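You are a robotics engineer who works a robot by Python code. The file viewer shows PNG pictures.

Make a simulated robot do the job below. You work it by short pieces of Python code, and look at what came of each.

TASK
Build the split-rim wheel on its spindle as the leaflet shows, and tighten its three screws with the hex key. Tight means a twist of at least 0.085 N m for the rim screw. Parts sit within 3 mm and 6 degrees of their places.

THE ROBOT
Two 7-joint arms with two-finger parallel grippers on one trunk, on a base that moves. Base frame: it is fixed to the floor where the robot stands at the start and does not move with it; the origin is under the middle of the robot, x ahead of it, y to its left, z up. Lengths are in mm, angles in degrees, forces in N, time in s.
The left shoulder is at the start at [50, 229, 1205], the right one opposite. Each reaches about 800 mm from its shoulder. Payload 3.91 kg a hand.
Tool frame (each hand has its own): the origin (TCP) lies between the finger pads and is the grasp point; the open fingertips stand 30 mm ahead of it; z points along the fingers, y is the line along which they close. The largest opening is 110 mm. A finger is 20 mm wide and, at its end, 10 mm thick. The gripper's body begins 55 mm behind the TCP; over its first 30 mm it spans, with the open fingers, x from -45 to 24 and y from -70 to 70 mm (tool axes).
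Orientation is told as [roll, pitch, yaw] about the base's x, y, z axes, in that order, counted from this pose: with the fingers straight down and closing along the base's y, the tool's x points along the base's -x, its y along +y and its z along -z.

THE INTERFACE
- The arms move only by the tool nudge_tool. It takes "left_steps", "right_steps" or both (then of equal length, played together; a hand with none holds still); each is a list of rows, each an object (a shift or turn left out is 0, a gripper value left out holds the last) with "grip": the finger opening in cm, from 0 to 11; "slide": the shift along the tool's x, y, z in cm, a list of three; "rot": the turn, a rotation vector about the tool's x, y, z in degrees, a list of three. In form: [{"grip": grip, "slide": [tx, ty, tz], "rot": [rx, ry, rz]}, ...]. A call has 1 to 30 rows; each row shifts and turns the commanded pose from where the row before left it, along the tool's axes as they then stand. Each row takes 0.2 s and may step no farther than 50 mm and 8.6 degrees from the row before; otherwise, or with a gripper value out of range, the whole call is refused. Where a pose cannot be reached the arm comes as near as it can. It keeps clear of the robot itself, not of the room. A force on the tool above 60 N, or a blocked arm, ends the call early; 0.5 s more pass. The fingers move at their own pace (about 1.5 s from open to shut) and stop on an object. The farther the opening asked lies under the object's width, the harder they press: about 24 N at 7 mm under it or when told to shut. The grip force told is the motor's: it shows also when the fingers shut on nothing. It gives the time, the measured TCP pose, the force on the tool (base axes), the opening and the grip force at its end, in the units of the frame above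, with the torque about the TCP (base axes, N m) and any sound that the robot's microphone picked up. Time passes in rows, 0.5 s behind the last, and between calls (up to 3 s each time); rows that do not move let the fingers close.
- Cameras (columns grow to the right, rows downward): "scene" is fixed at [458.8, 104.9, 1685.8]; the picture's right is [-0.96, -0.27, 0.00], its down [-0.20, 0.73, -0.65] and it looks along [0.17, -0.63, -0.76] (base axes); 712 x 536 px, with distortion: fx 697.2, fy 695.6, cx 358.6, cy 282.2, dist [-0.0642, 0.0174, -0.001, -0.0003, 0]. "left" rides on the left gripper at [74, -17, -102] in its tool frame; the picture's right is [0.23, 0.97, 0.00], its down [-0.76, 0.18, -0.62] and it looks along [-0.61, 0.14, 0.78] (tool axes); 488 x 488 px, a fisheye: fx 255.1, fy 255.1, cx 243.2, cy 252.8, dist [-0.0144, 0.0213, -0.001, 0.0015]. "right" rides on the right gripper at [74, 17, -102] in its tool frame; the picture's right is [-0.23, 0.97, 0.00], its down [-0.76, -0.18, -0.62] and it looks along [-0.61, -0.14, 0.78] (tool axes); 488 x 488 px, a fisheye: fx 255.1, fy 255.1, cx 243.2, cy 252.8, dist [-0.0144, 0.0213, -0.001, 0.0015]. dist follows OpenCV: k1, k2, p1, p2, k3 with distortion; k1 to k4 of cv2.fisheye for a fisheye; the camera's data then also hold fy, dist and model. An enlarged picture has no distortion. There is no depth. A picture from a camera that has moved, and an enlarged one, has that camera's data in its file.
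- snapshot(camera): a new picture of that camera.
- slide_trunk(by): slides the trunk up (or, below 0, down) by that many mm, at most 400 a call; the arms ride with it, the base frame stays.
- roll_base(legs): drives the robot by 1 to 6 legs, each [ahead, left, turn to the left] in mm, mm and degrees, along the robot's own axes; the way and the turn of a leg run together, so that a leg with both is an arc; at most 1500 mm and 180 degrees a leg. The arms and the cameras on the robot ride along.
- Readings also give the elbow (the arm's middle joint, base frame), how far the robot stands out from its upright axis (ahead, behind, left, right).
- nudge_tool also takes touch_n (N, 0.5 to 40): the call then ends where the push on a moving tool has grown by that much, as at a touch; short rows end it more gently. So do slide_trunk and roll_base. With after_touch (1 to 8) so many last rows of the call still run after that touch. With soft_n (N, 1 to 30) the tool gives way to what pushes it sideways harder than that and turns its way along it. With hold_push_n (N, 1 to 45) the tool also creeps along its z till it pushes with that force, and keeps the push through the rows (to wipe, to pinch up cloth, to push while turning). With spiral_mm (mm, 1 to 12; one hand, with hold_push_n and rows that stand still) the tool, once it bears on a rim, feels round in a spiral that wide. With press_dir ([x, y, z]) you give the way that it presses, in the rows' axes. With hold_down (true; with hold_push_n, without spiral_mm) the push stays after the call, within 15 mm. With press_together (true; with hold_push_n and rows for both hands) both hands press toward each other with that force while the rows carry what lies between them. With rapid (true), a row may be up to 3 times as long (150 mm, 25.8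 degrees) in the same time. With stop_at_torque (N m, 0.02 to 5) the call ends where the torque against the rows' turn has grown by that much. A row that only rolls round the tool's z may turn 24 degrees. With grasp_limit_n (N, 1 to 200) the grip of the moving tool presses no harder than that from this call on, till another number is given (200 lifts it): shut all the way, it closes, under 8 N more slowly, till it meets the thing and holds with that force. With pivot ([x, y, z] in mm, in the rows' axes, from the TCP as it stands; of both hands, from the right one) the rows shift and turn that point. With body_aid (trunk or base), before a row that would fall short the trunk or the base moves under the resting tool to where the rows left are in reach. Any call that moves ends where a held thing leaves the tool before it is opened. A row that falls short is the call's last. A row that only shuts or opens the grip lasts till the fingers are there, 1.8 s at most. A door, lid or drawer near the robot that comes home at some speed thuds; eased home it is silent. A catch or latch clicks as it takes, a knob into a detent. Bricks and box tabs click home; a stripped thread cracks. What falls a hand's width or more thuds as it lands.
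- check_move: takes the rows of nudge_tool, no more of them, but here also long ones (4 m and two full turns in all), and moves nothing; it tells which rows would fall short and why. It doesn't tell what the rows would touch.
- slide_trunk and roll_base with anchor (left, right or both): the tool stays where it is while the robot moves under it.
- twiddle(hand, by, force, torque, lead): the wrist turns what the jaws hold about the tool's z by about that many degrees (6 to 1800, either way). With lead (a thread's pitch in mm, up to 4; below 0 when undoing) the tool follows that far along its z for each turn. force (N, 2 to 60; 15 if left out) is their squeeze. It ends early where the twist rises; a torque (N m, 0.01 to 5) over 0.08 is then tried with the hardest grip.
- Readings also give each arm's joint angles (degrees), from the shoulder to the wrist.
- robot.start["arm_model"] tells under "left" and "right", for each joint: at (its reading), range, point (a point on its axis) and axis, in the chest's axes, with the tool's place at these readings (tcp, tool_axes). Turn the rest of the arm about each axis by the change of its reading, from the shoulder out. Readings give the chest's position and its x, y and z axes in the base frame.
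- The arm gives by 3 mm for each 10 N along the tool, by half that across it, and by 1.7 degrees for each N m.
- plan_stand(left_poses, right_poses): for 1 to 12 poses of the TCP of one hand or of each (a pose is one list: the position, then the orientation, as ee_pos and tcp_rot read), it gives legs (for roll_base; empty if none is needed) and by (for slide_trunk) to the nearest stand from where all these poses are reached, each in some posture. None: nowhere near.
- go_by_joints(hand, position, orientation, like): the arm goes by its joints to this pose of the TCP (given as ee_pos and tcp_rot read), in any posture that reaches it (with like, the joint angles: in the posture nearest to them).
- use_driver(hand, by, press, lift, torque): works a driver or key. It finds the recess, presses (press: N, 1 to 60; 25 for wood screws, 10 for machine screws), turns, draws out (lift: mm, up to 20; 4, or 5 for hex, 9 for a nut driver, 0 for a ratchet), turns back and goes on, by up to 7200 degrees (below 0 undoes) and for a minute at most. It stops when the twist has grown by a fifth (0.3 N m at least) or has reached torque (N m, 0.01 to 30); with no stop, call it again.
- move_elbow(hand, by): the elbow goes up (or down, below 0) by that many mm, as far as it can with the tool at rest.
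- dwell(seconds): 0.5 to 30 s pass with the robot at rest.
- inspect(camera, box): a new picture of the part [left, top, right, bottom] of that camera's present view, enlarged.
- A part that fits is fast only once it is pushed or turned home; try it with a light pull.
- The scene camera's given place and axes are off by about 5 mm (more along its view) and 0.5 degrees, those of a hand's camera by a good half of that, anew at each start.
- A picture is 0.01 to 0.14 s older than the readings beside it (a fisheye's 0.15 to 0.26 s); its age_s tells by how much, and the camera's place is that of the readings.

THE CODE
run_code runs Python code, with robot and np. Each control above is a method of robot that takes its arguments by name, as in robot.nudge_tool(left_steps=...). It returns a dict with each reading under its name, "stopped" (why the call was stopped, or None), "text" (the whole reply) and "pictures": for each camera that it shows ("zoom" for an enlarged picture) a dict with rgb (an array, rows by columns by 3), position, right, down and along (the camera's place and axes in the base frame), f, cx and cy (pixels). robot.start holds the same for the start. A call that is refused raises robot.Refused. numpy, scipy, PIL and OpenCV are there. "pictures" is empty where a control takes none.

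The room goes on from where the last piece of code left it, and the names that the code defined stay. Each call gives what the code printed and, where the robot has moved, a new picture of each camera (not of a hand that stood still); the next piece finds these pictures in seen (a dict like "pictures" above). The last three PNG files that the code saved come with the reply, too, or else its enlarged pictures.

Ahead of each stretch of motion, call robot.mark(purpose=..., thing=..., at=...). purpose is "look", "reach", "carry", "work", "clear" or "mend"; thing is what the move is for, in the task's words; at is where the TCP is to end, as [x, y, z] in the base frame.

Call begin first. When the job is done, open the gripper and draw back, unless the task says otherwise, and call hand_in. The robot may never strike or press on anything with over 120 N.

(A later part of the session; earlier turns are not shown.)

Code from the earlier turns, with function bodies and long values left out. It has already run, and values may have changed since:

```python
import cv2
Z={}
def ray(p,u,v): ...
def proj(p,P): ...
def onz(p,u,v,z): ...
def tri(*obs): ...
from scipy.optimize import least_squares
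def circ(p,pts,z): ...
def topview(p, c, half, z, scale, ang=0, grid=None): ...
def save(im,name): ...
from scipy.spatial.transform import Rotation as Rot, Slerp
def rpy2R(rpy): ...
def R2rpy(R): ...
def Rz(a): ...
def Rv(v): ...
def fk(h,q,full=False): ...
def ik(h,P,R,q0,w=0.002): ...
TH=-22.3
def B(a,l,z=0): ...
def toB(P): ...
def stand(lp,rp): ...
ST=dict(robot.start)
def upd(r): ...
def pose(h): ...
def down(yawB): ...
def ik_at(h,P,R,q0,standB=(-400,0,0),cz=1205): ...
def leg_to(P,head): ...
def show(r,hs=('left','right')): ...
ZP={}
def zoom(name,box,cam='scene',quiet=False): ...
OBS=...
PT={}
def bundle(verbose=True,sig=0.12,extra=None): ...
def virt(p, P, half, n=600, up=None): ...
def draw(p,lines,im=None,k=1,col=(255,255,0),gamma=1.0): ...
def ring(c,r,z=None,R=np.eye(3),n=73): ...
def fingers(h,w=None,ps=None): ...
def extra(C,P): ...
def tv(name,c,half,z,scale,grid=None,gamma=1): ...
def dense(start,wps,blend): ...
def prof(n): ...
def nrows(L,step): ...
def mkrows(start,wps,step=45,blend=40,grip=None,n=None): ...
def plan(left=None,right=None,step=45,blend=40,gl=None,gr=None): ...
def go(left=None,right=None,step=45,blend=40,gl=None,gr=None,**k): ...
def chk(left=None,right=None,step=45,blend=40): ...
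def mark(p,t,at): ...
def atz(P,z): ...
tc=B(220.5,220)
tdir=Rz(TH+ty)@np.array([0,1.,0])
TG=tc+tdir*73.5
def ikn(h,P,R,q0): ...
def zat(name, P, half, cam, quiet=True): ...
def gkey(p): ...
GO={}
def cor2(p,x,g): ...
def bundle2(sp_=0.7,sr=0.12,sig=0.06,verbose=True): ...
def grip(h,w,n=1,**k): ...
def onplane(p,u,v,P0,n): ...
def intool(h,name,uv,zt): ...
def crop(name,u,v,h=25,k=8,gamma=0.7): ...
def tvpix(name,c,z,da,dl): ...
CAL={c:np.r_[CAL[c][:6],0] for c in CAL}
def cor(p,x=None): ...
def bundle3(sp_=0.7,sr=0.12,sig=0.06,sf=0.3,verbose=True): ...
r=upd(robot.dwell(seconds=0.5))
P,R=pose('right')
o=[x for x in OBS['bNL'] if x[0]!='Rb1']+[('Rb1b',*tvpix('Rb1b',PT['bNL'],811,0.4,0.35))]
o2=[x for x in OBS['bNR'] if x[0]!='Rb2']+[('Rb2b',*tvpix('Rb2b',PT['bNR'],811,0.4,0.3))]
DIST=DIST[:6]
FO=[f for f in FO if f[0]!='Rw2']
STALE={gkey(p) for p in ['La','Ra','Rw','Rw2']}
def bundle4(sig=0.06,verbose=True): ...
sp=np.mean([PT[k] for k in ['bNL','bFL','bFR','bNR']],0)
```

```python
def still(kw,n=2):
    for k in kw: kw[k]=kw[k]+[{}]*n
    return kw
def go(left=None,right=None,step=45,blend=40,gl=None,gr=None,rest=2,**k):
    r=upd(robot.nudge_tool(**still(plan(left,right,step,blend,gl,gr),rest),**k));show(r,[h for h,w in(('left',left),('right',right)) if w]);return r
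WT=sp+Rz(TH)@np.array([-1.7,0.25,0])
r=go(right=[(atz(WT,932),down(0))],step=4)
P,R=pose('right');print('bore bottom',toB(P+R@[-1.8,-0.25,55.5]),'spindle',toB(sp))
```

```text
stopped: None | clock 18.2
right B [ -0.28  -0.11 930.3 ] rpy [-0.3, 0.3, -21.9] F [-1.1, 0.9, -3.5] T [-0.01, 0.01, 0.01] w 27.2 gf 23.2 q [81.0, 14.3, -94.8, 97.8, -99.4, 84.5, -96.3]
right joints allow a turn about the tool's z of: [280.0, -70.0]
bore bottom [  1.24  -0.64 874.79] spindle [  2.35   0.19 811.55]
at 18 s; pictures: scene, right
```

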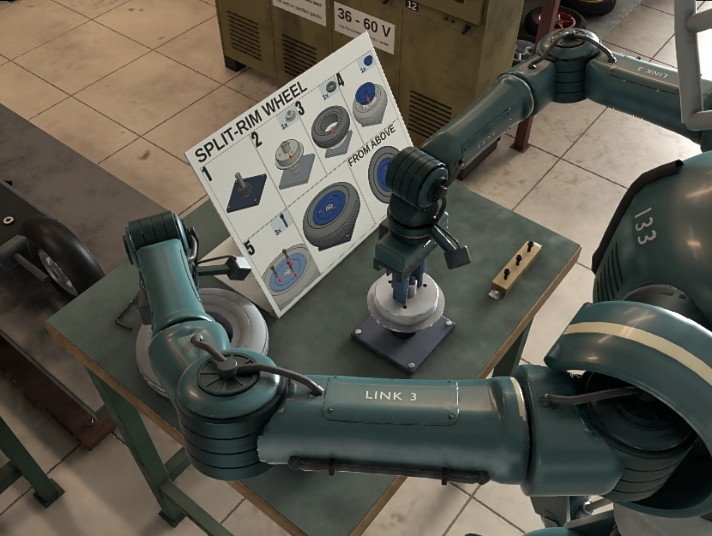

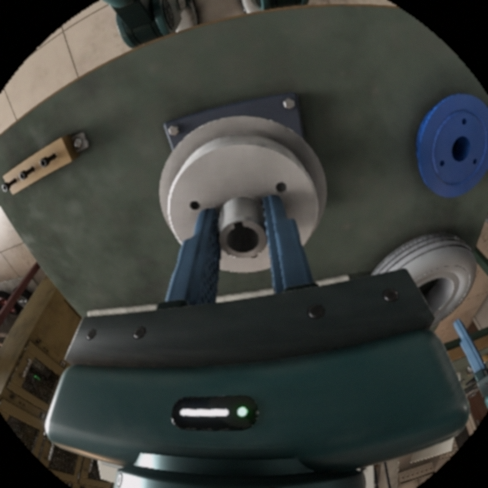

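```python
r=go(right=[(atz(WT,926),down(0)),(atz(WT,882),down(0))],step=4.5,blend=2,rest=0,touch_n=10)
```

```text
stopped: None | clock 21.2
right B [ -1.22  -0.18 884.9 ] rpy [0.1, 0.0, -22.4] F [-6.4, -1.0, 0.9] T [-0.04, 0.16, 0.03] w 27.2 gf 24.5 q [76.6, 13.6, -98.2, 95.0, -104.1, 80.0, -96.7]
right joints allow a turn about the tool's z of: [290.0, -70.0]
at 21 s; pictures: scene, right
```

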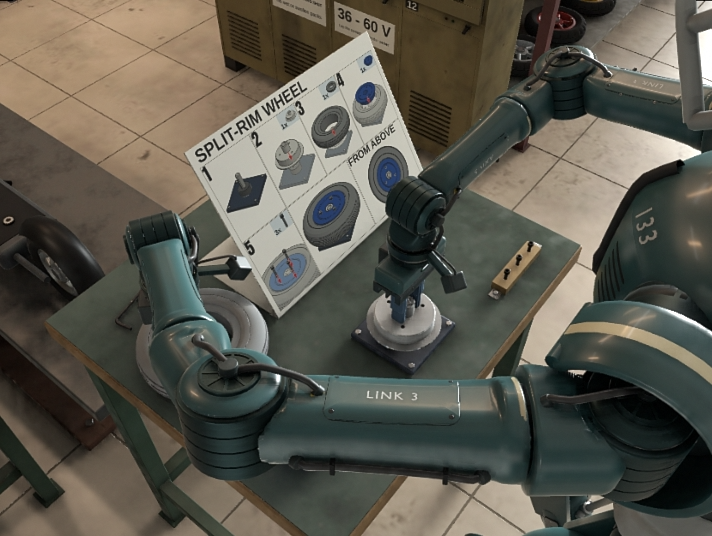

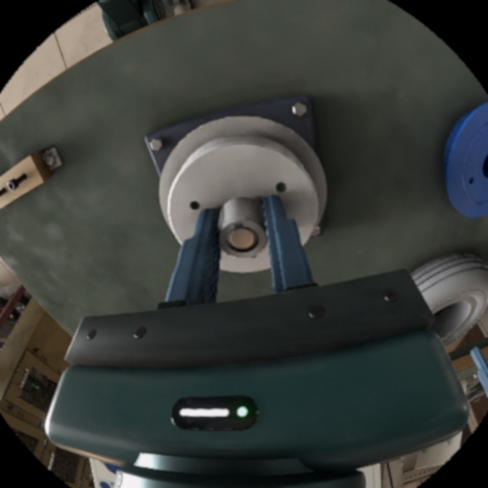

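```python
P,R=pose('right')
mark('work','silver rim half',P-[0,0,1])
r=upd(robot.nudge_tool(right_steps=[{'slide':[0.04,0,0.1]},{'slide':[0.03,0,0.1]},{},{},{}]));show(r,['right'])
P,R=pose('right');zat('Rw4',P+R@[0,0,20],40,'right');zoom('Sw4',[360,280,450,355])
```

```text
stopped: None | clock 22.3
right B [ -1.22  -0.18 884.9 ] rpy [0.1, 0.0, -22.4] F [-3.7, -1.2, 4.7] T [-0.06, 0.25, -0.03] w 27.2 gf 23.5 q [76.6, 13.7, -98.2, 95.0, -104.2, 80.0, -96.7]
right joints allow a turn about the tool's z of: [290.0, -70.0]
Sw4 7.14 times {'f': 4980.8, 'cx': 23.8, 'cy': 15.9}
at 22 s; pictures: scene, 104_zoom.png, 105_zoom.png
```

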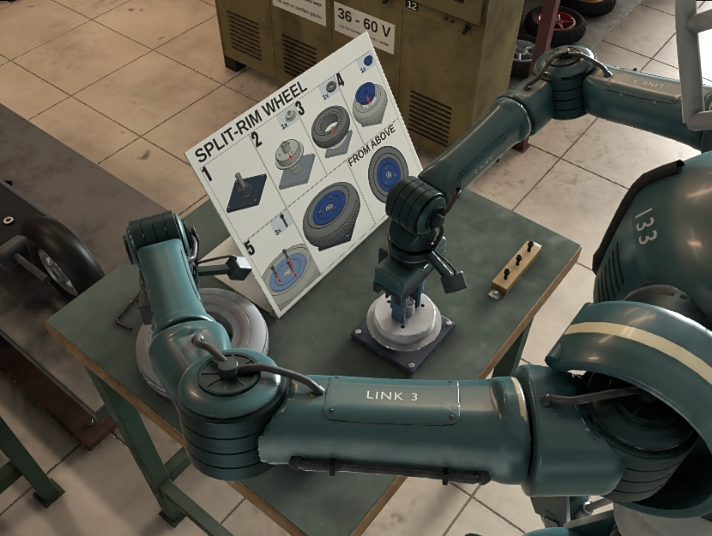

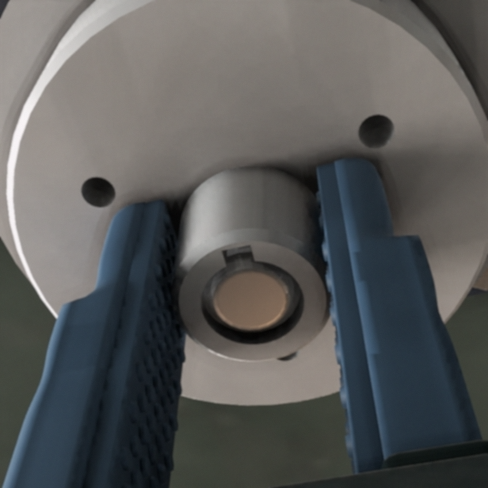

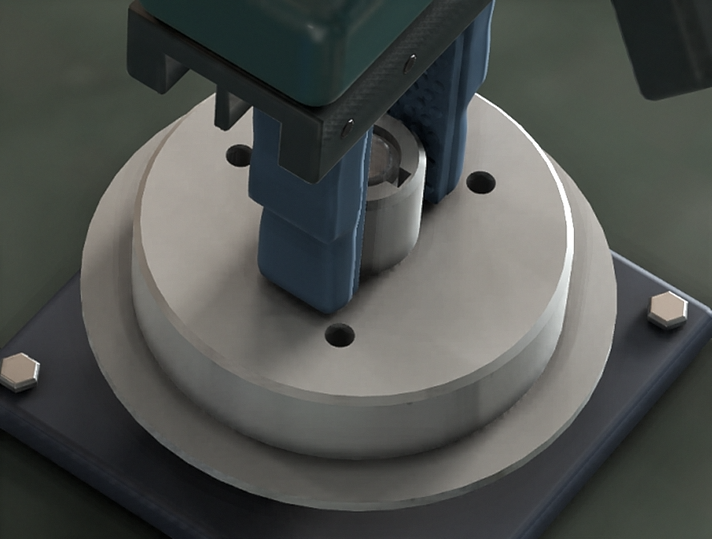

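```python
zat('Rb1c',PT['bNL'],10,'right');zat('Rb2c',PT['bNR'],10,'right')
for zt in [32.5,33]:
    h1=intool('right','Rw4',(98,192),zt);h2=intool('right','Rw4',(376,130.5),zt);print(zt,h1,h2,np.linalg.norm(h1-h2))
print(intool('right','Rw4',(250,300),10), toB(onz(cor('Rw4'),250,300,875)))
mark('clear','silver rim half',atz(WT,950))
P,R=pose('right')
rows=[{'grip':4.5}]+mkrows((P,R),[(atz(WT,945),down(0))],step=25)+[{},{}]
r=upd(robot.nudge_tool(right_steps=rows));show(r,['right'])
zat('Rw5',atz(sp,852),48,'right');zoom('Sw5',[360,280,450,355])
save(np.hstack([tv('Rb1c',PT['bNL'],8,811.3,25,1),tv('Rb2c',PT['bNR'],8,811.3,25,1)]),'b.png')
save(np.hstack([tv('Rw5',sp,40,852,10,5),tv('Sw5',sp,40,852,10,5)]),'w.png')
```

```text
32.5 [ 12.03 -25.39  32.5 ] [12.26 26.31 32.5 ] 51.706420943331196
33 [ 11.79 -25.56  33.  ] [12.02 26.34 33.  ] 51.90120615001286
[-2.55  0.15 10.  ] [  1.26   0.   875.  ]
stopped: None | clock 24.7
right B [  1.72   0.81 941.4 ] rpy [0.1, -0.1, -22.4] F [0.3, -0.9, 0.1] T [0.0, -0.01, 0.06] w 45.6 gf 0.0 q [81.9, 14.4, -93.9, 98.1, -98.6, 85.2, -95.9]
right joints allow a turn about the tool's z of: [280.0, -70.0]
Sw5 7.14 times {'f': 4980.8, 'cx': 23.8, 'cy': 15.9}
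at 25 s; pictures: scene, right, b.png, w.png
```

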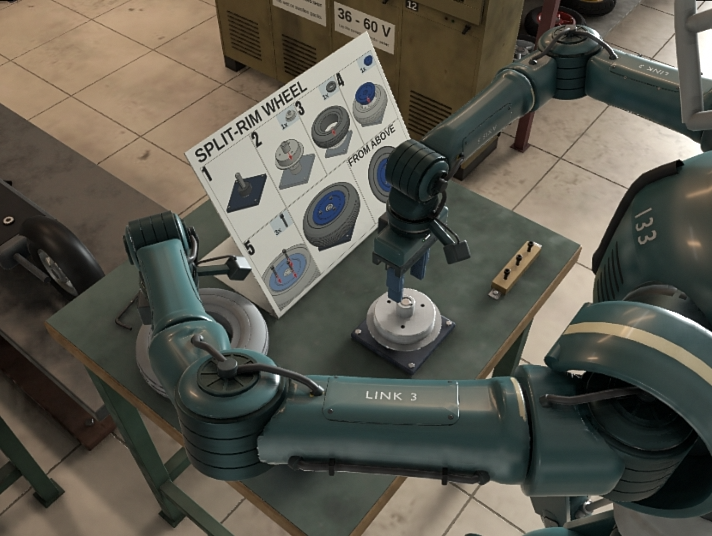

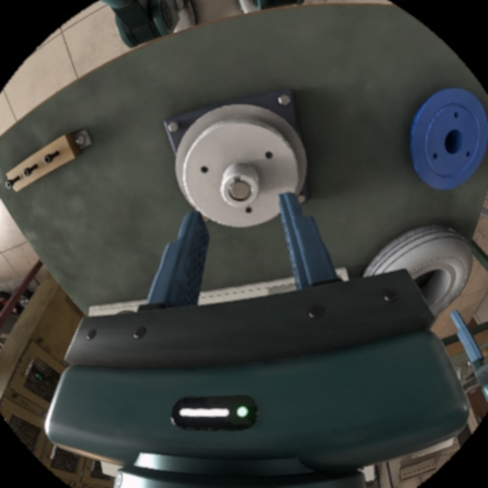

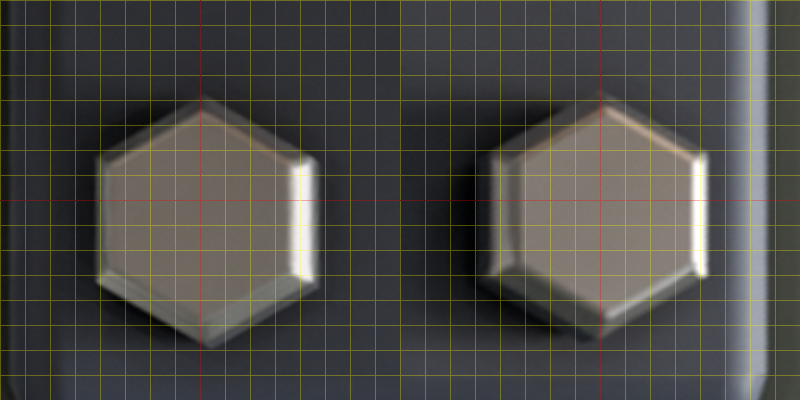

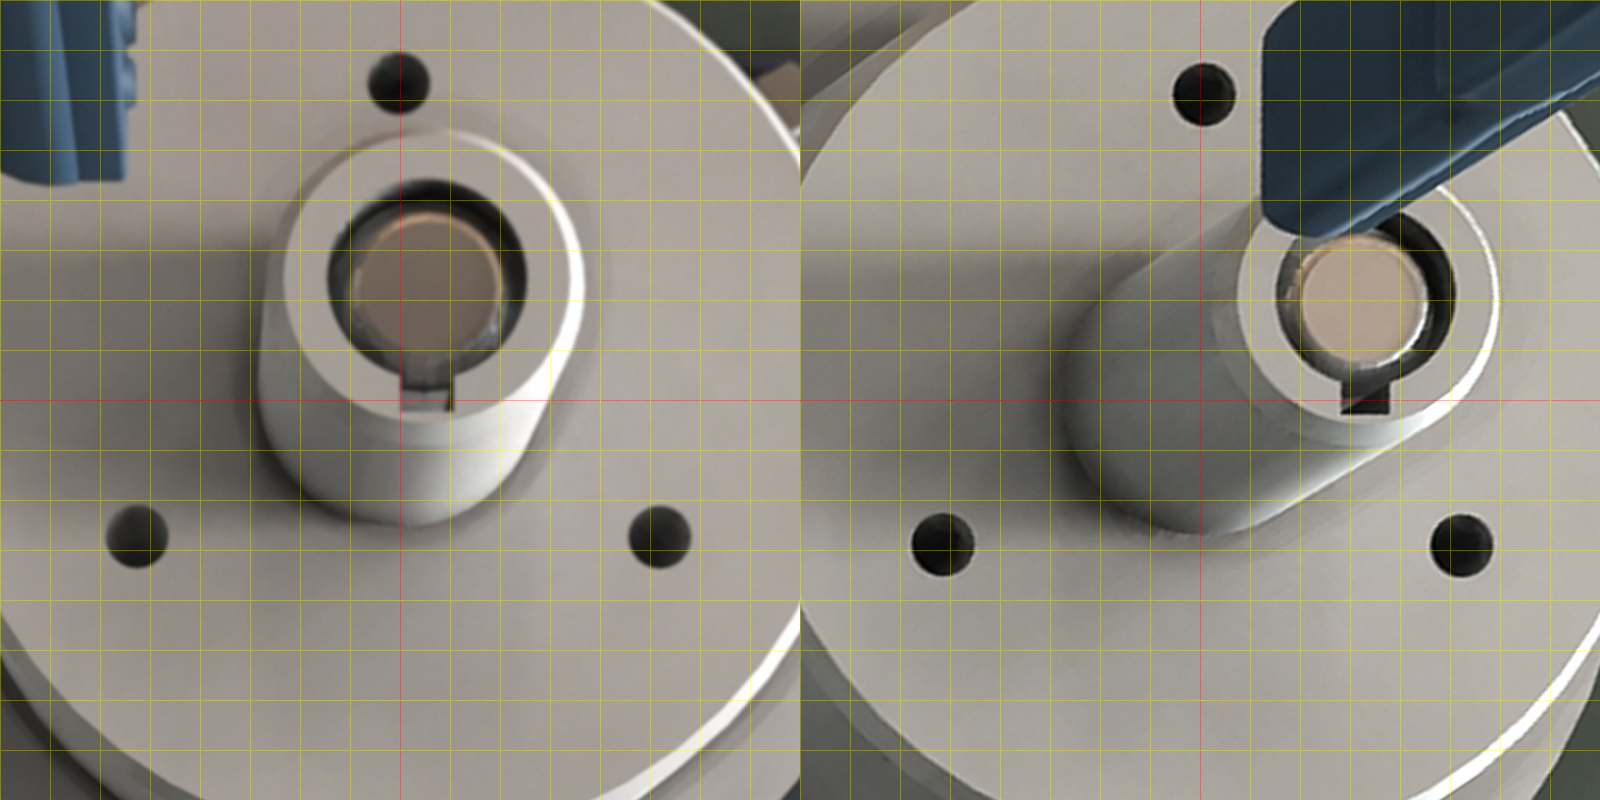

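```python
def T4(P,R): T=np.eye(4);T[:3,:3]=R;T[:3,3]=P;return T
def TB(p,rpy): return T4(B(*p),rpy2R(rpy))
C=TB((46.79,-179.75,925),(0,0,-62.3))
WTb=tuple(toB(WT)[:2])
for M,Tg in [(TB((47,-181,924.7),(.2,.1,-62.3)),TB((45.87,-178.38,854),(0,0,-62.3))),
             (TB((45.83,-178.67,853.3),(.2,.2,-62.4)),TB((1.93,-0.91,940),(0,0,TH))),
             (TB((2.27,1.58,940.1),(-.6,-.1,-22.4)),TB((*WTb,932),(0,0,TH))),
             (TB((-.28,-.11,930.3),(-.3,.3,-21.9)),TB((*WTb,882),(0,0,TH))),
             (np.eye(4),T4([0.7,0,2],np.eye(3))),
             (TB((-1.22,-.18,884.9),(.1,0,-22.4)),TB((*WTb,945),(0,0,TH)))]:
    C=C@np.linalg.inv(M)@Tg;print(toB(C[:3,3]),R2rpy(C[:3,:3]))
print(toB(pose('right')[0]),ST['right_tcp_rot'])
zoom('Lt2',[55,30,290,265],'left')
save(np.hstack([tv('Lt2',tc,110,841,3.5,10),tv('tyre',tc,110,841,3.5,10)]),'t.png')
```

```text
[  45.6  -177.4   854.29] [ -0.2  -0.1 -62.3]
[  1.42   1.03 939.46] [ -0.5    0.03 -22.2 ]
[ -0.21  -0.1  931.36] [  0.1    0.13 -22.1 ]
[  0.87   0.79 883.07] [  0.4   -0.17 -22.5 ]
[  0.18   0.8  881.07] [  0.4   -0.17 -22.5 ]
[  1.88   1.11 941.18] [  0.3   -0.17 -22.4 ]
[  1.72   0.81 941.4 ] [0.1, -0.1, -22.4]
Lt2 0.80 times {'f': 203.5, 'cx': 436.1, 'cy': 436.1}
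at 25 s; pictures: t.png
```

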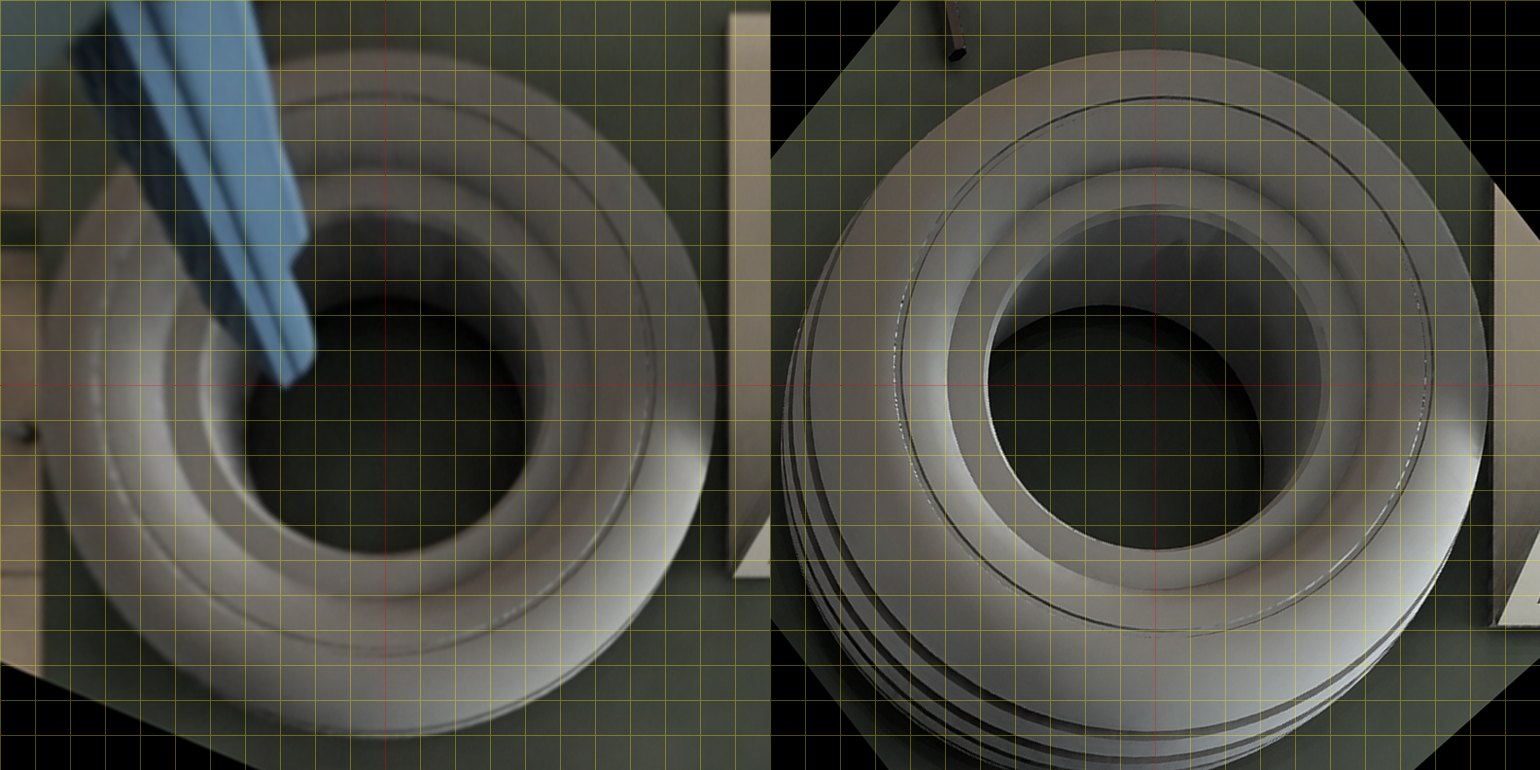

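```python
CMD={'right':(C[:3,3].copy(),C[:3,:3].copy()),'left':(atz(TG,930),down(45))}
def compose(ps,rows):
    P,R=ps
    for w in rows:
        P=P+R@np.array(w.get('slide',[0,0,0]),float)*10;R=R@Rv(w.get('rot',[0,0,0]))
    return P,R
def plan(left=None,right=None,step=45,blend=40,gl=None,gr=None):
    n=max(nrows(dense(CMD[h],w,blend)[1],step) for h,w in(('left',left),('right',right)) if w);kw={}
    if left: kw['left_steps']=mkrows(CMD['left'],left,step,blend,gl,n)
    if right: kw['right_steps']=mkrows(CMD['right'],right,step,blend,gr,n)
    return kw
def send(kw,**k):
    r=upd(robot.nudge_tool(**kw,**k));hs=[h for h in('left','right') if h+'_steps' in kw];show(r,hs)
    for h in hs:
        CMD[h]=compose(CMD[h],kw[h+'_steps']);P,R=pose(h)
        d=P-CMD[h][0];a=Rot.from_matrix(R@CMD[h][1].T).as_rotvec(degrees=True)
        print('  meas-cmd',Rz(-TH)@d,Rz(-TH)@a)
        if r['stopped'] or any(x in k for x in('hold_push_n','soft_n','spiral_mm','pivot')) or np.linalg.norm(d)>8: CMD[h]=(P,R);print('  CMD reset')
    return r
def go(left=None,right=None,step=45,blend=40,gl=None,gr=None,rest=2,**k): return send(still(plan(left,right,step,blend,gl,gr),rest),**k)
tc=B(219,221.3);TG=tc+tdir*73.5
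mark('reach','tyre',atz(TG,857))
r=go(left=[(atz(TG,900),down(45)),(atz(TG,857),down(45))],right=[(atz(PT['s3'],905),down(0))],gr=24,step=35,rest=1)
zoom('Lt3',[30,60,400,330],'left')
```

```text
stopped: None | clock 27.3
left B [167.04 273.43 855.2 ] rpy [0.1, 0.0, 22.7] F [0.8, -0.3, 0.0] T [-0.01, -0.01, -0.05] w 80.0 gf 0.1 q [81.0, 35.4, -105.6, 62.6, -87.0, 68.1, -107.1]
right B [ -72.29 -262.79  905.2 ] rpy [0.1, 0.0, -22.4] F [-0.4, 0.6, -0.1] T [0.0, 0.04, -0.01] w 24.5 gf 0.0 q [77.4, 67.8, -99.8, 129.0, -107.5, 76.5, -116.6]
left joints allow a turn about the tool's z of: [60.0, -280.0]
right joints allow a turn about the tool's z of: [290.0, -50.0]
  meas-cmd [ 0.01  0.16 -1.8 ] [0.07 0.07 0.  ]
  meas-cmd [1.06 1.68 0.2 ] [ 0.1 -0.  -0.1]
Lt3 0.79 times {'f': 202.7, 'cx': 301.7, 'cy': 338.0}
at 27 s; pictures: scene, right, left, 118_zoom.png
```

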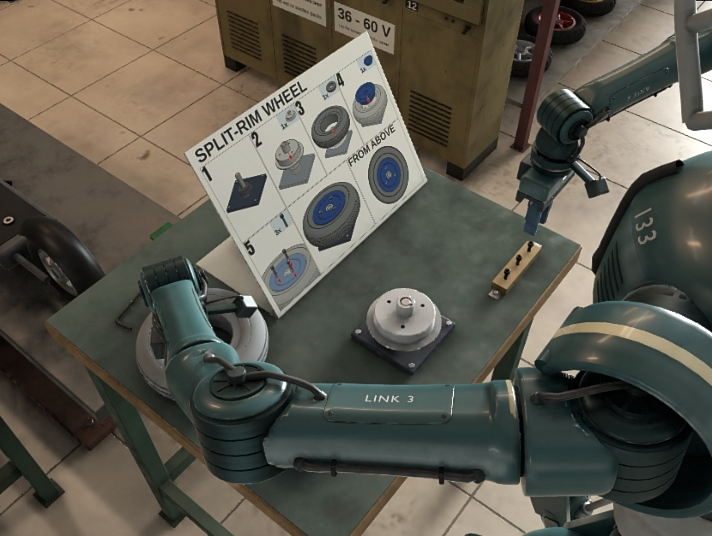

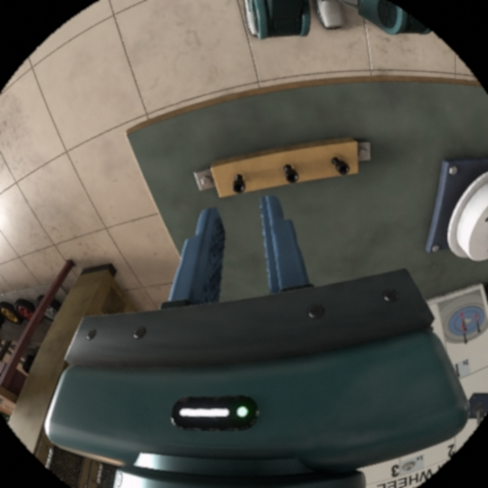

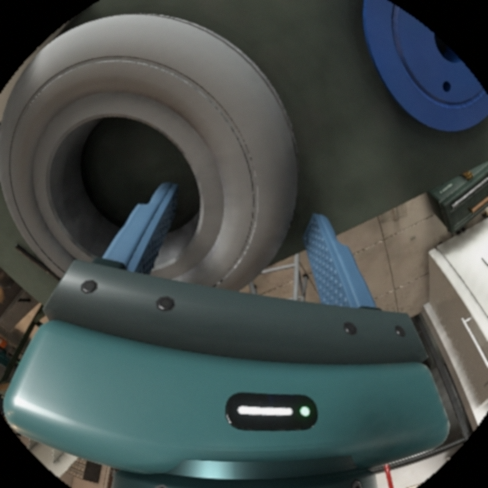

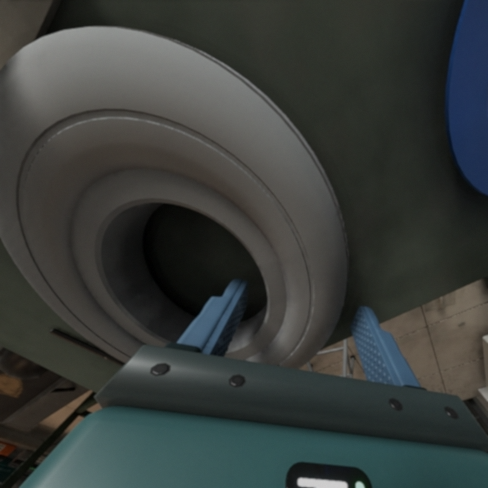

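```python
r=grip('left',0)
if 48<ST['left_grip_width']<60:
    mark('carry','tyre',atz(sp+tdir*73.5,885))
    r=go(left=[(atz(TG,900),down(45))],step=14)
    zoom('Lt4',[0,5,310,300],'left');zoom('St4',[120,240,290,400])
```

```text
stopped: None | clock 28.5
left B [166.48 275.04 855.  ] rpy [0.3, 0.0, 22.7] F [-2.8, 4.8, 1.5] T [-0.08, -0.03, -0.05] w 52.9 gf 24.0 q [81.0, 35.4, -105.7, 62.5, -87.0, 68.3, -107.2]
left joints allow a turn about the tool's z of: [60.0, -280.0]
stopped: None | clock 30.4
left B [167.3  274.62 898.4 ] rpy [0.1, 0.1, 22.7] F [-0.6, 0.4, -6.4] T [0.45, 0.21, 0.01] w 52.8 gf 23.4 q [85.4, 37.7, -104.5, 66.7, -86.4, 72.8, -105.9]
left joints allow a turn about the tool's z of: [60.0, -280.0]
  meas-cmd [ 0.28  1.35 -1.6 ] [ 0.    0.14 -0.  ]
Lt4 0.75 times {'f': 191.5, 'cx': 410.4, 'cy': 410.4}
St4 3.33 times {'f': 2322.1, 'cx': 871.2, 'cy': 141.6}
at 30 s; pictures: scene, left, 122_zoom.png, 123_zoom.png
```

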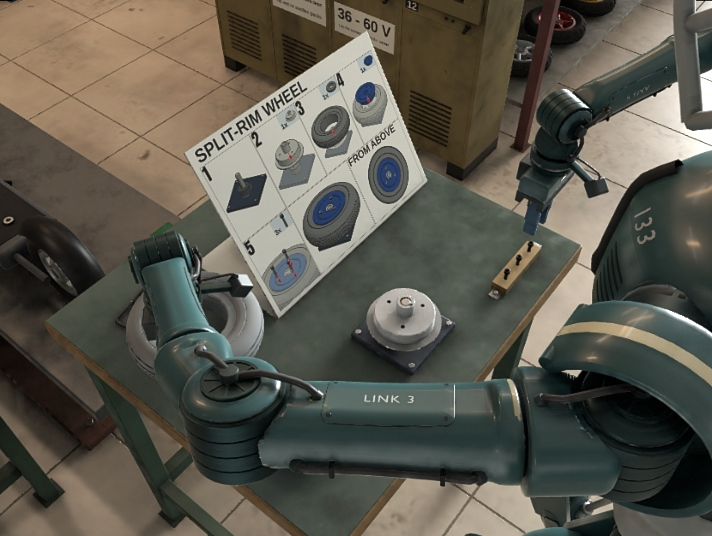

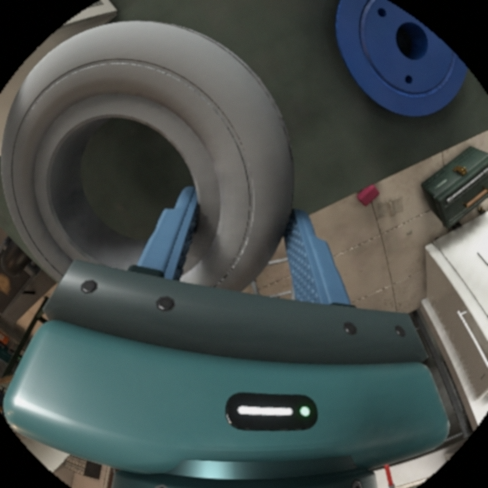

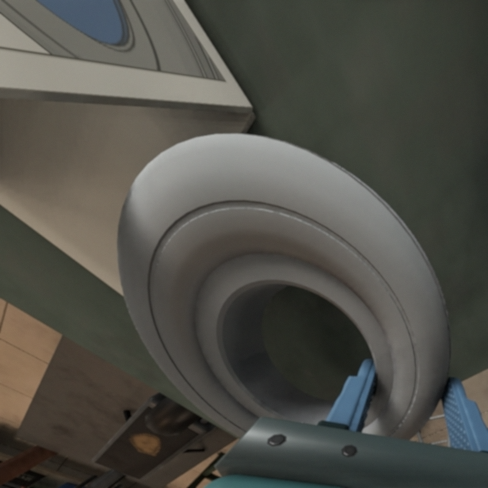

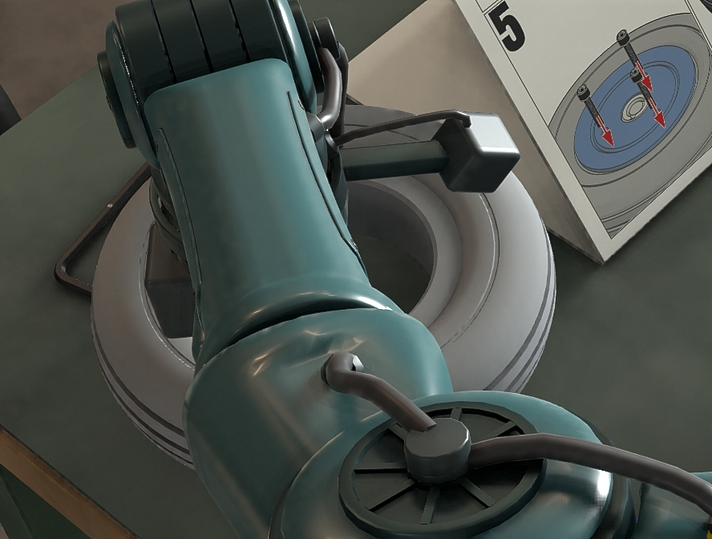

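```python
off=tdir*72.5
r=go(left=[(atz(B(120,205)+off,955),down(45)),(atz(sp+off,958),down(45)),(atz(sp+off,945),down(45))],step=26,blend=70,rest=3)
zoom('Lt5',[25,85,225,275],'left');zoom('St5',[320,215,480,375]);print(robot.snapshot(camera='right')['text'])
```

```text
stopped: None | clock 34.4
left B [-47.5   53.37 944.  ] rpy [0.1, 0.1, 22.7] F [-0.3, -0.1, -6.7] T [0.43, 0.2, 0.0] w 52.8 gf 23.6 q [91.5, 26.8, -105.4, 117.2, -95.5, 76.3, -43.9]
left joints allow a turn about the tool's z of: [120.0, -220.0]
  meas-cmd [ 1.41  1.91 -1.  ] [ 0.    0.14 -0.  ]
Lt5 1.40 times {'f': 358.0, 'cx': 513.5, 'cy': 420.2}
St5 3.35 times {'f': 2335.7, 'cx': 216.5, 'cy': 226.0}
taken
at 34 s; pictures: scene, left, 126_zoom.png, 127_zoom.png
```

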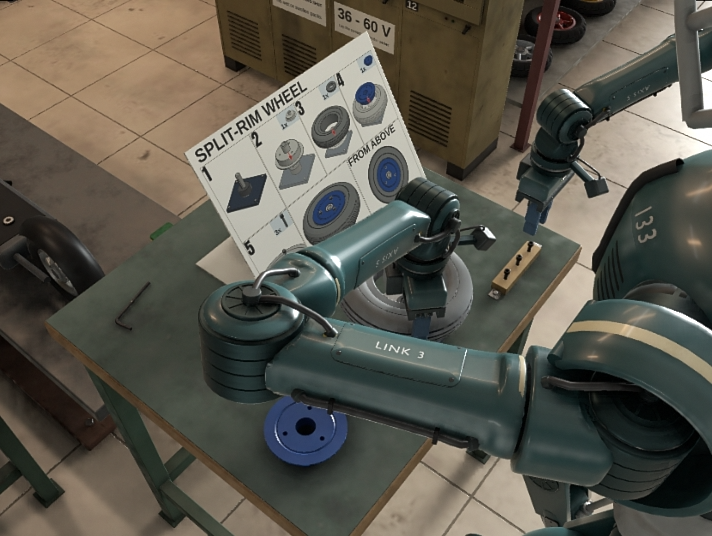

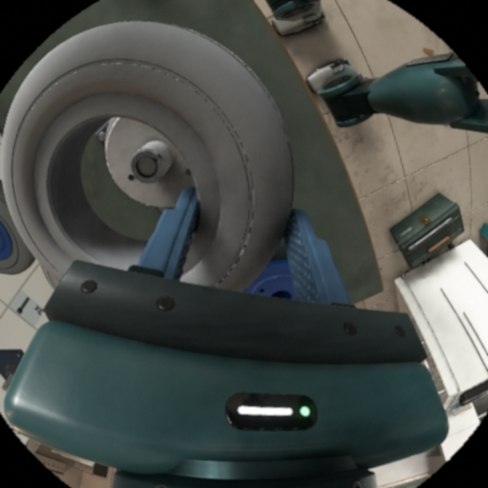

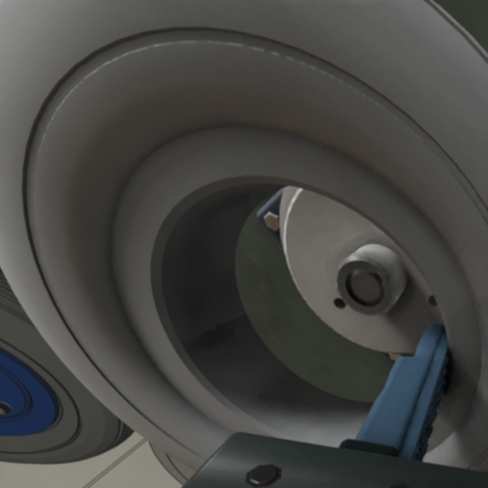

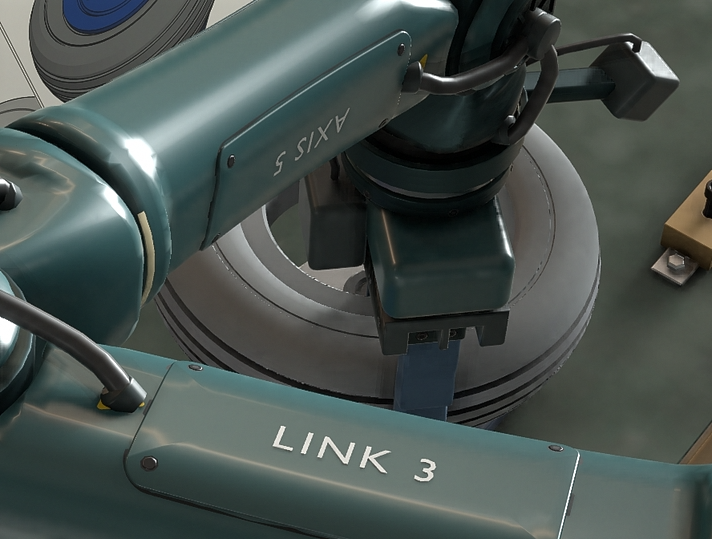

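```python
def fitcirc(obs,c0,n0=(0,0)):
    # obs: (picture, radius, height offset along the axis, points)
    def f(x):
        R=Rz(TH)@Rv([x[3],x[4],0]);res=[]
        for p,r,dz,pts in obs:
            q=cor(p);c=x[:3]+R[:,2]*dz
            res+=[np.linalg.norm(onplane(q,u,v,c,R[:,2])-c)-r for u,v in pts]
        return np.array(res)
    s=least_squares(f,np.r_[c0,n0],loss='soft_l1',f_scale=0.5);return s.x,s.fun
top=[(150,275),(165,222),(200,188),(260,176),(310,184),(370,215),(415,262),(165,340),(200,390),(245,425)]
bot=[(235,262),(243,228),(262,200),(245,310),(275,355),(320,388),(365,403)]
line=[(24,180),(40,105),(90,52),(180,28),(280,45),(380,95),(460,170),(32,260),(70,345),(130,415)]
x,e=fitcirc([('Lt5',49.3,0,top),('Lt5',47,-37.5,bot)],atz(sp,933));print(toB(x[:3]),x[3:],e)
x,e=fitcirc([('Lt5',49.3,0,top),('Lt5',47,-37.5,bot),('Lt5',76.5,5.3,line)],atz(sp,933));print(toB(x[:3]),x[3:],e)
Rt=Rz(TH)@Rv([x[3],x[4],0]);print('bore bottom',toB(x[:3]-39*Rt[:,2]),'hub seen',toB(onz(cor('Lt5'),365,286,875)),'sp',toB(sp))
W=[ring(x[:3],49.3,R=Rt),ring(x[:3]-37.5*Rt[:,2],47,R=Rt),ring(x[:3]+5.3*Rt[:,2],76.5,R=Rt),ring(sp,45,853),ring(sp,12.6,875.7),ring(x[:3]-19.5*Rt[:,2],100,R=Rt)]
save(np.hstack([draw('Lt5',W,k=2),draw('St5',W,k=2)[:976,250:1250]]),'t.png')
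```

```text
[  0.91   2.94 936.52] [ 1.92 -0.45] [-0.66 -0.66  0.03  0.28  0.55  0.16 -1.45  0.2   0.91  0.29 -0.02 -0.39 -0.07  0.11  0.05 -0.56 -0.47]
[  4.83   1.01 931.17] [ 3.83 -2.49] [-0.08 -0.28  0.17  0.22  0.57  0.6  -0.23  0.75  1.34  0.86 -0.29 -0.01  0.85 -1.07 -1.8  -2.15 -0.79 -1.18 -0.18  0.03 -0.18 -0.5  -0.28 -0.17
 -0.6   0.76  1.62]
bore bottom [  6.52   3.61 892.3 ] hub seen [  2.39  -0.56 875.  ] sp [  2.35   0.19 811.55]
at 34 s; pictures: t.png
```

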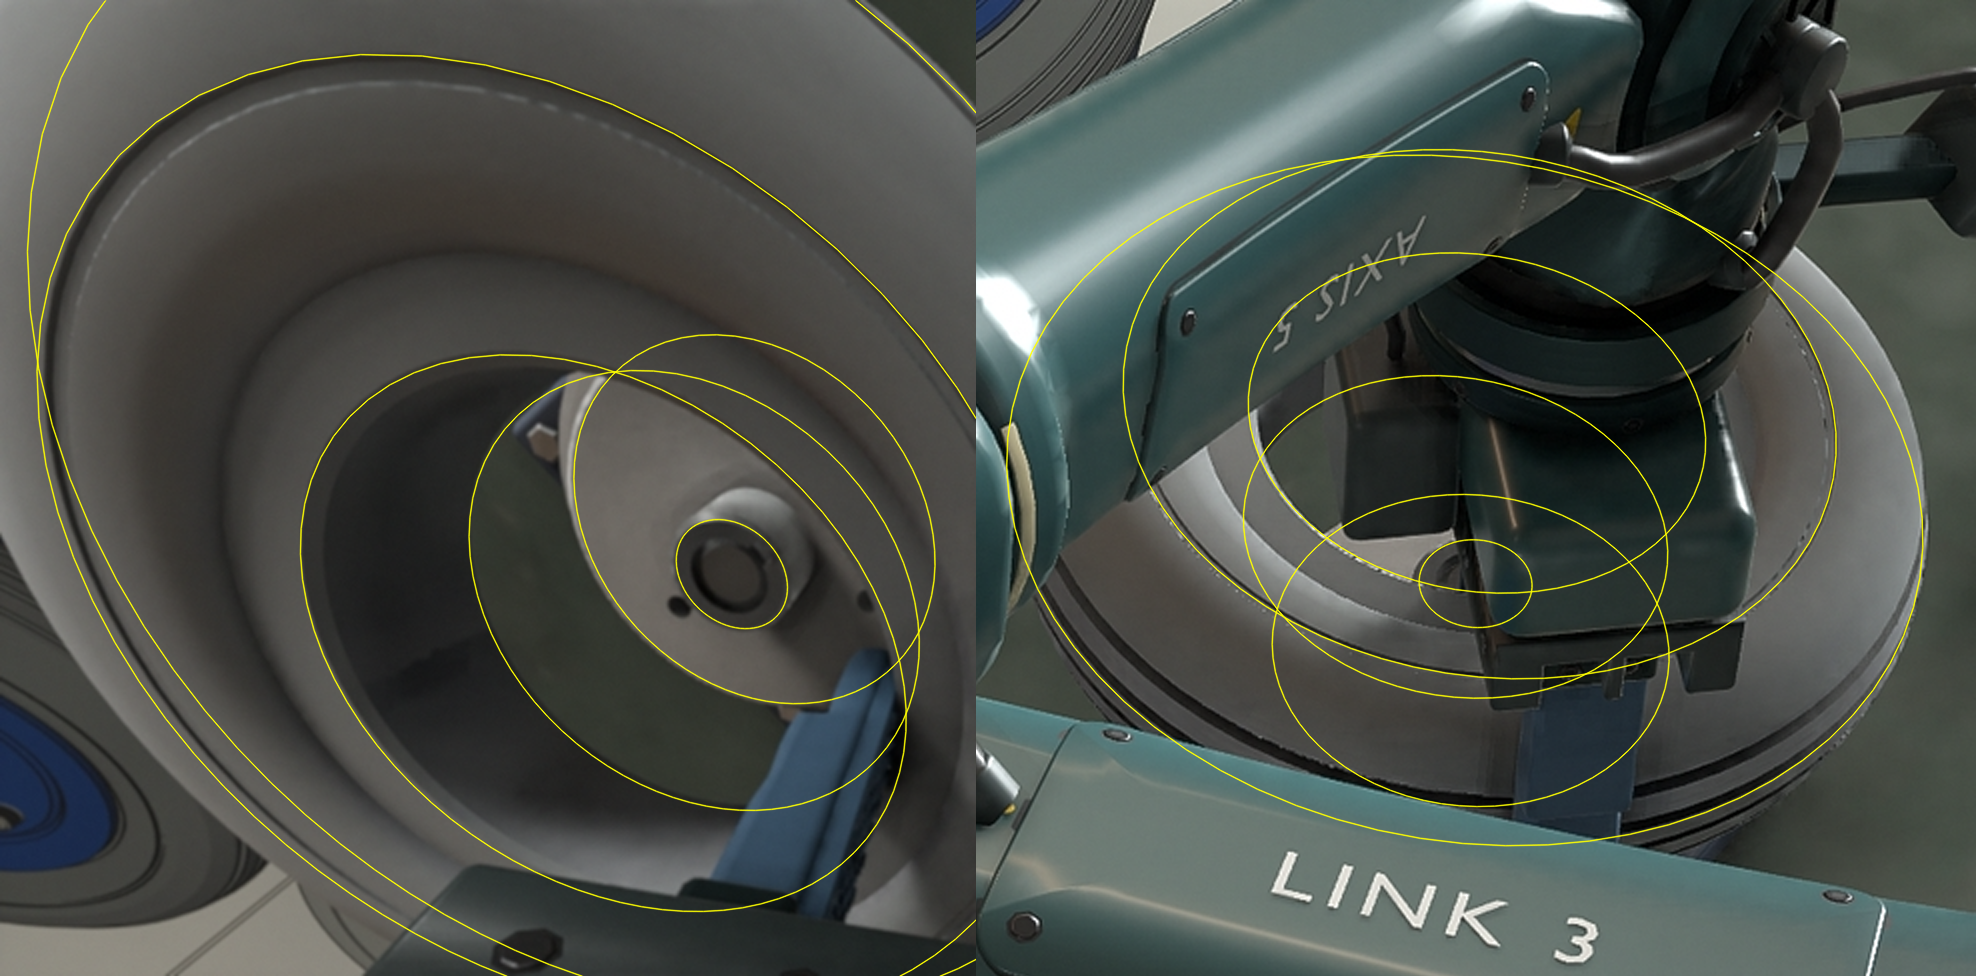

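```python
from scipy.ndimage import map_coordinates,gaussian_filter,gaussian_filter1d
def snap(name,c,r,R=np.eye(3),a0=0,a1=360,n=60,win=6,pol=0,mode='edge',chan=None,thr=1.0):
    # returns picture points on the edge nearest to the ring; pol +1: brighter outward; angles in bench frame
    p=cor(name) if isinstance(name,str) else name;im=p['rgb'].astype(float);g=im.mean(2) if chan is None else im@np.array(chan,float)
    g=gaussian_filter(g,0.8);t=np.radians(np.linspace(a0,a1,n)+TH);e=np.c_[np.cos(t),np.sin(t),0*t]@R.T;tg=np.c_[-np.sin(t),np.cos(t),0*t]@R.T
    u0=proj(p,c+r*e);u1=proj(p,c+(r+0.1)*e);u2=proj(p,c+r*e+0.1*tg);out=[]
    for a,b,d in zip(u0,u1,u2):
        tt=(d-a)/np.linalg.norm(d-a);nn=np.array([-tt[1],tt[0]]);nn*=np.sign(nn@(b-a));s=np.arange(-win,win+.01,.25)
        if not(win<a[0]<g.shape[1]-win and win<a[1]<g.shape[0]-win): continue
        v=np.mean([map_coordinates(g,(a+s[:,None]*nn+k*tt)[:,::-1].T,order=1) for k in(-2,-1,0,1,2)],0)
        if mode=='dark': d=gaussian_filter1d(v,4,order=2)*16
        else:
            d=gaussian_filter1d(v,2,order=1)*4;d=np.abs(d) if pol==0 else d*pol
        i=d.argmax()
        if 2<i<len(s)-3 and d[i]>thr: out.append(a+s[i]*nn)
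    return np.array(out)
def dots(im,pts,k=1,col=(255,0,0)):
    for u,v in pts: cv2.circle(im,(int(round((u+.5)*k-.5)),int(round((v+.5)*k-.5))),2,col,-1)
    return im
c0=atz(tc,844.5)
E={}
for nm,rg in [('Lt3',(170,380)),('tyre',(0,360)),('Lt2',(130,380))]:
    E[nm,'top']=snap(nm,c0,49.5,a0=rg[0],a1=rg[1],pol=1,win=4)
    E[nm,'line']=snap(nm,c0+[0,0,5.5],76,a0=rg[0],a1=rg[1],mode='dark',win=7)
    E[nm,'bot']=snap(nm,c0-[0,0,37.5],47,a0=270,a1=380,pol=1,win=6,thr=0.5,n=25)
ims=[]
for nm in ['Lt3','tyre','Lt2']:
    im=draw(nm,[],gamma=.7)
    for k,col in [('top',(255,0,0)),('line',(0,255,0)),('bot',(0,255,255))]: dots(im,E[nm,k],1,col)
    ims.append(im[:488])
save(np.hstack(ims),'t.png')
def f(x):
    res=[]
    for (nm,k),pts in E.items():
        r,z={'top':x[2:4],'line':x[4:6],'bot':x[6:8]}[k];q=cor(nm)
        res+=[np.linalg.norm(onz(q,u,v,z)[:2]-x[:2])-r for u,v in pts]
    return np.array(res)
s=least_squares(f,np.r_[tc[:2],49.5,844.5,76,850,47,807],loss='cauchy',f_scale=0.3);TY=s.x;print(toB([*s.x[:2],0]),s.x[2:],np.median(np.abs(s.fun)))
```

```text
[220.48 220.9    0.  ] [ 49.14 843.77  76.26 848.48  45.85 807.67] 0.42201337407026784
at 34 s; pictures: t.png
```

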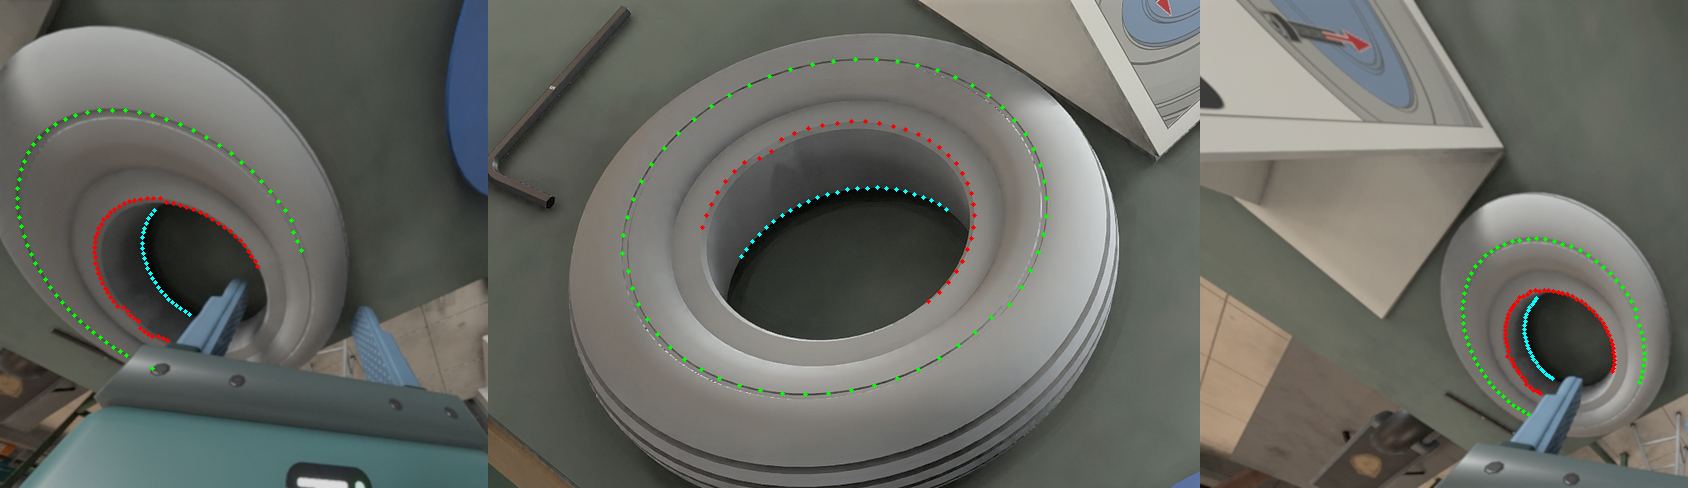

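```python
zoom('Lt6',[0,10,300,290],'left')
xx=np.r_[x[:3],3,-2];Rt=Rz(TH)@Rv([xx[3],xx[4],0]);n=Rt[:,2]
l1=snap('Lt5',xx[:3]+5*n,76.3,Rt,200,380,mode='dark',win=10);t1=snap('Lt5',xx[:3],49.2,Rt,230,400,pol=1,win=5);b1=snap('Lt5',xx[:3]-37*n,46.5,Rt,300,400,pol=0,win=7,n=25)
l2=np.r_[snap('St5',xx[:3]+5*n,76.3,Rt,70,130,mode='dark',win=7,n=15),snap('St5',xx[:3]+5*n,76.3,Rt,200,270,mode='dark',win=7,n=15)]
x2,e=fitcirc([('Lt5',49.14,0,t1),('Lt5',45.85,-36.1,b1),('Lt5',76.26,4.7,l1),('St5',76.26,4.7,l2)],xx[:3],xx[3:]);print(toB(x2[:3]),x2[3:],np.median(np.abs(e)))
Rt=Rz(TH)@Rv([x2[3],x2[4],0]);print('bore bottom',toB(x2[:3]-38*Rt[:,2]))
P,R=pose('left');print('in tool',R.T@(x2[:3]-19*Rt[:,2]-P))
zoom('Rt6',[425,120,488,300],'right')
W=[ring(x2[:3]-19*Rt[:,2]+dz*Rt[:,2],100-abs(dz)*0.15,R=Rt) for dz in(-10,0,10)]
save(np.hstack([dots(dots(dots(draw('Lt5',[]),l1),t1),b1),dots(draw('St5',[]),l2)[:488],draw('Rt6',W)]),'t.png')
```

```text
Lt6 0.77 times {'f': 196.9, 'cx': 422.1, 'cy': 422.1}
[  5.21   0.02 930.26] [ 4.29 -1.9 ] 0.14089114871320163
bore bottom [  6.47   2.86 892.39]
in tool [ -1.06 -74.5   32.54]
Rt6 1.64 times {'f': 419.1, 'cx': -282.7, 'cy': 371.6}
at 34 s; pictures: t.png
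```

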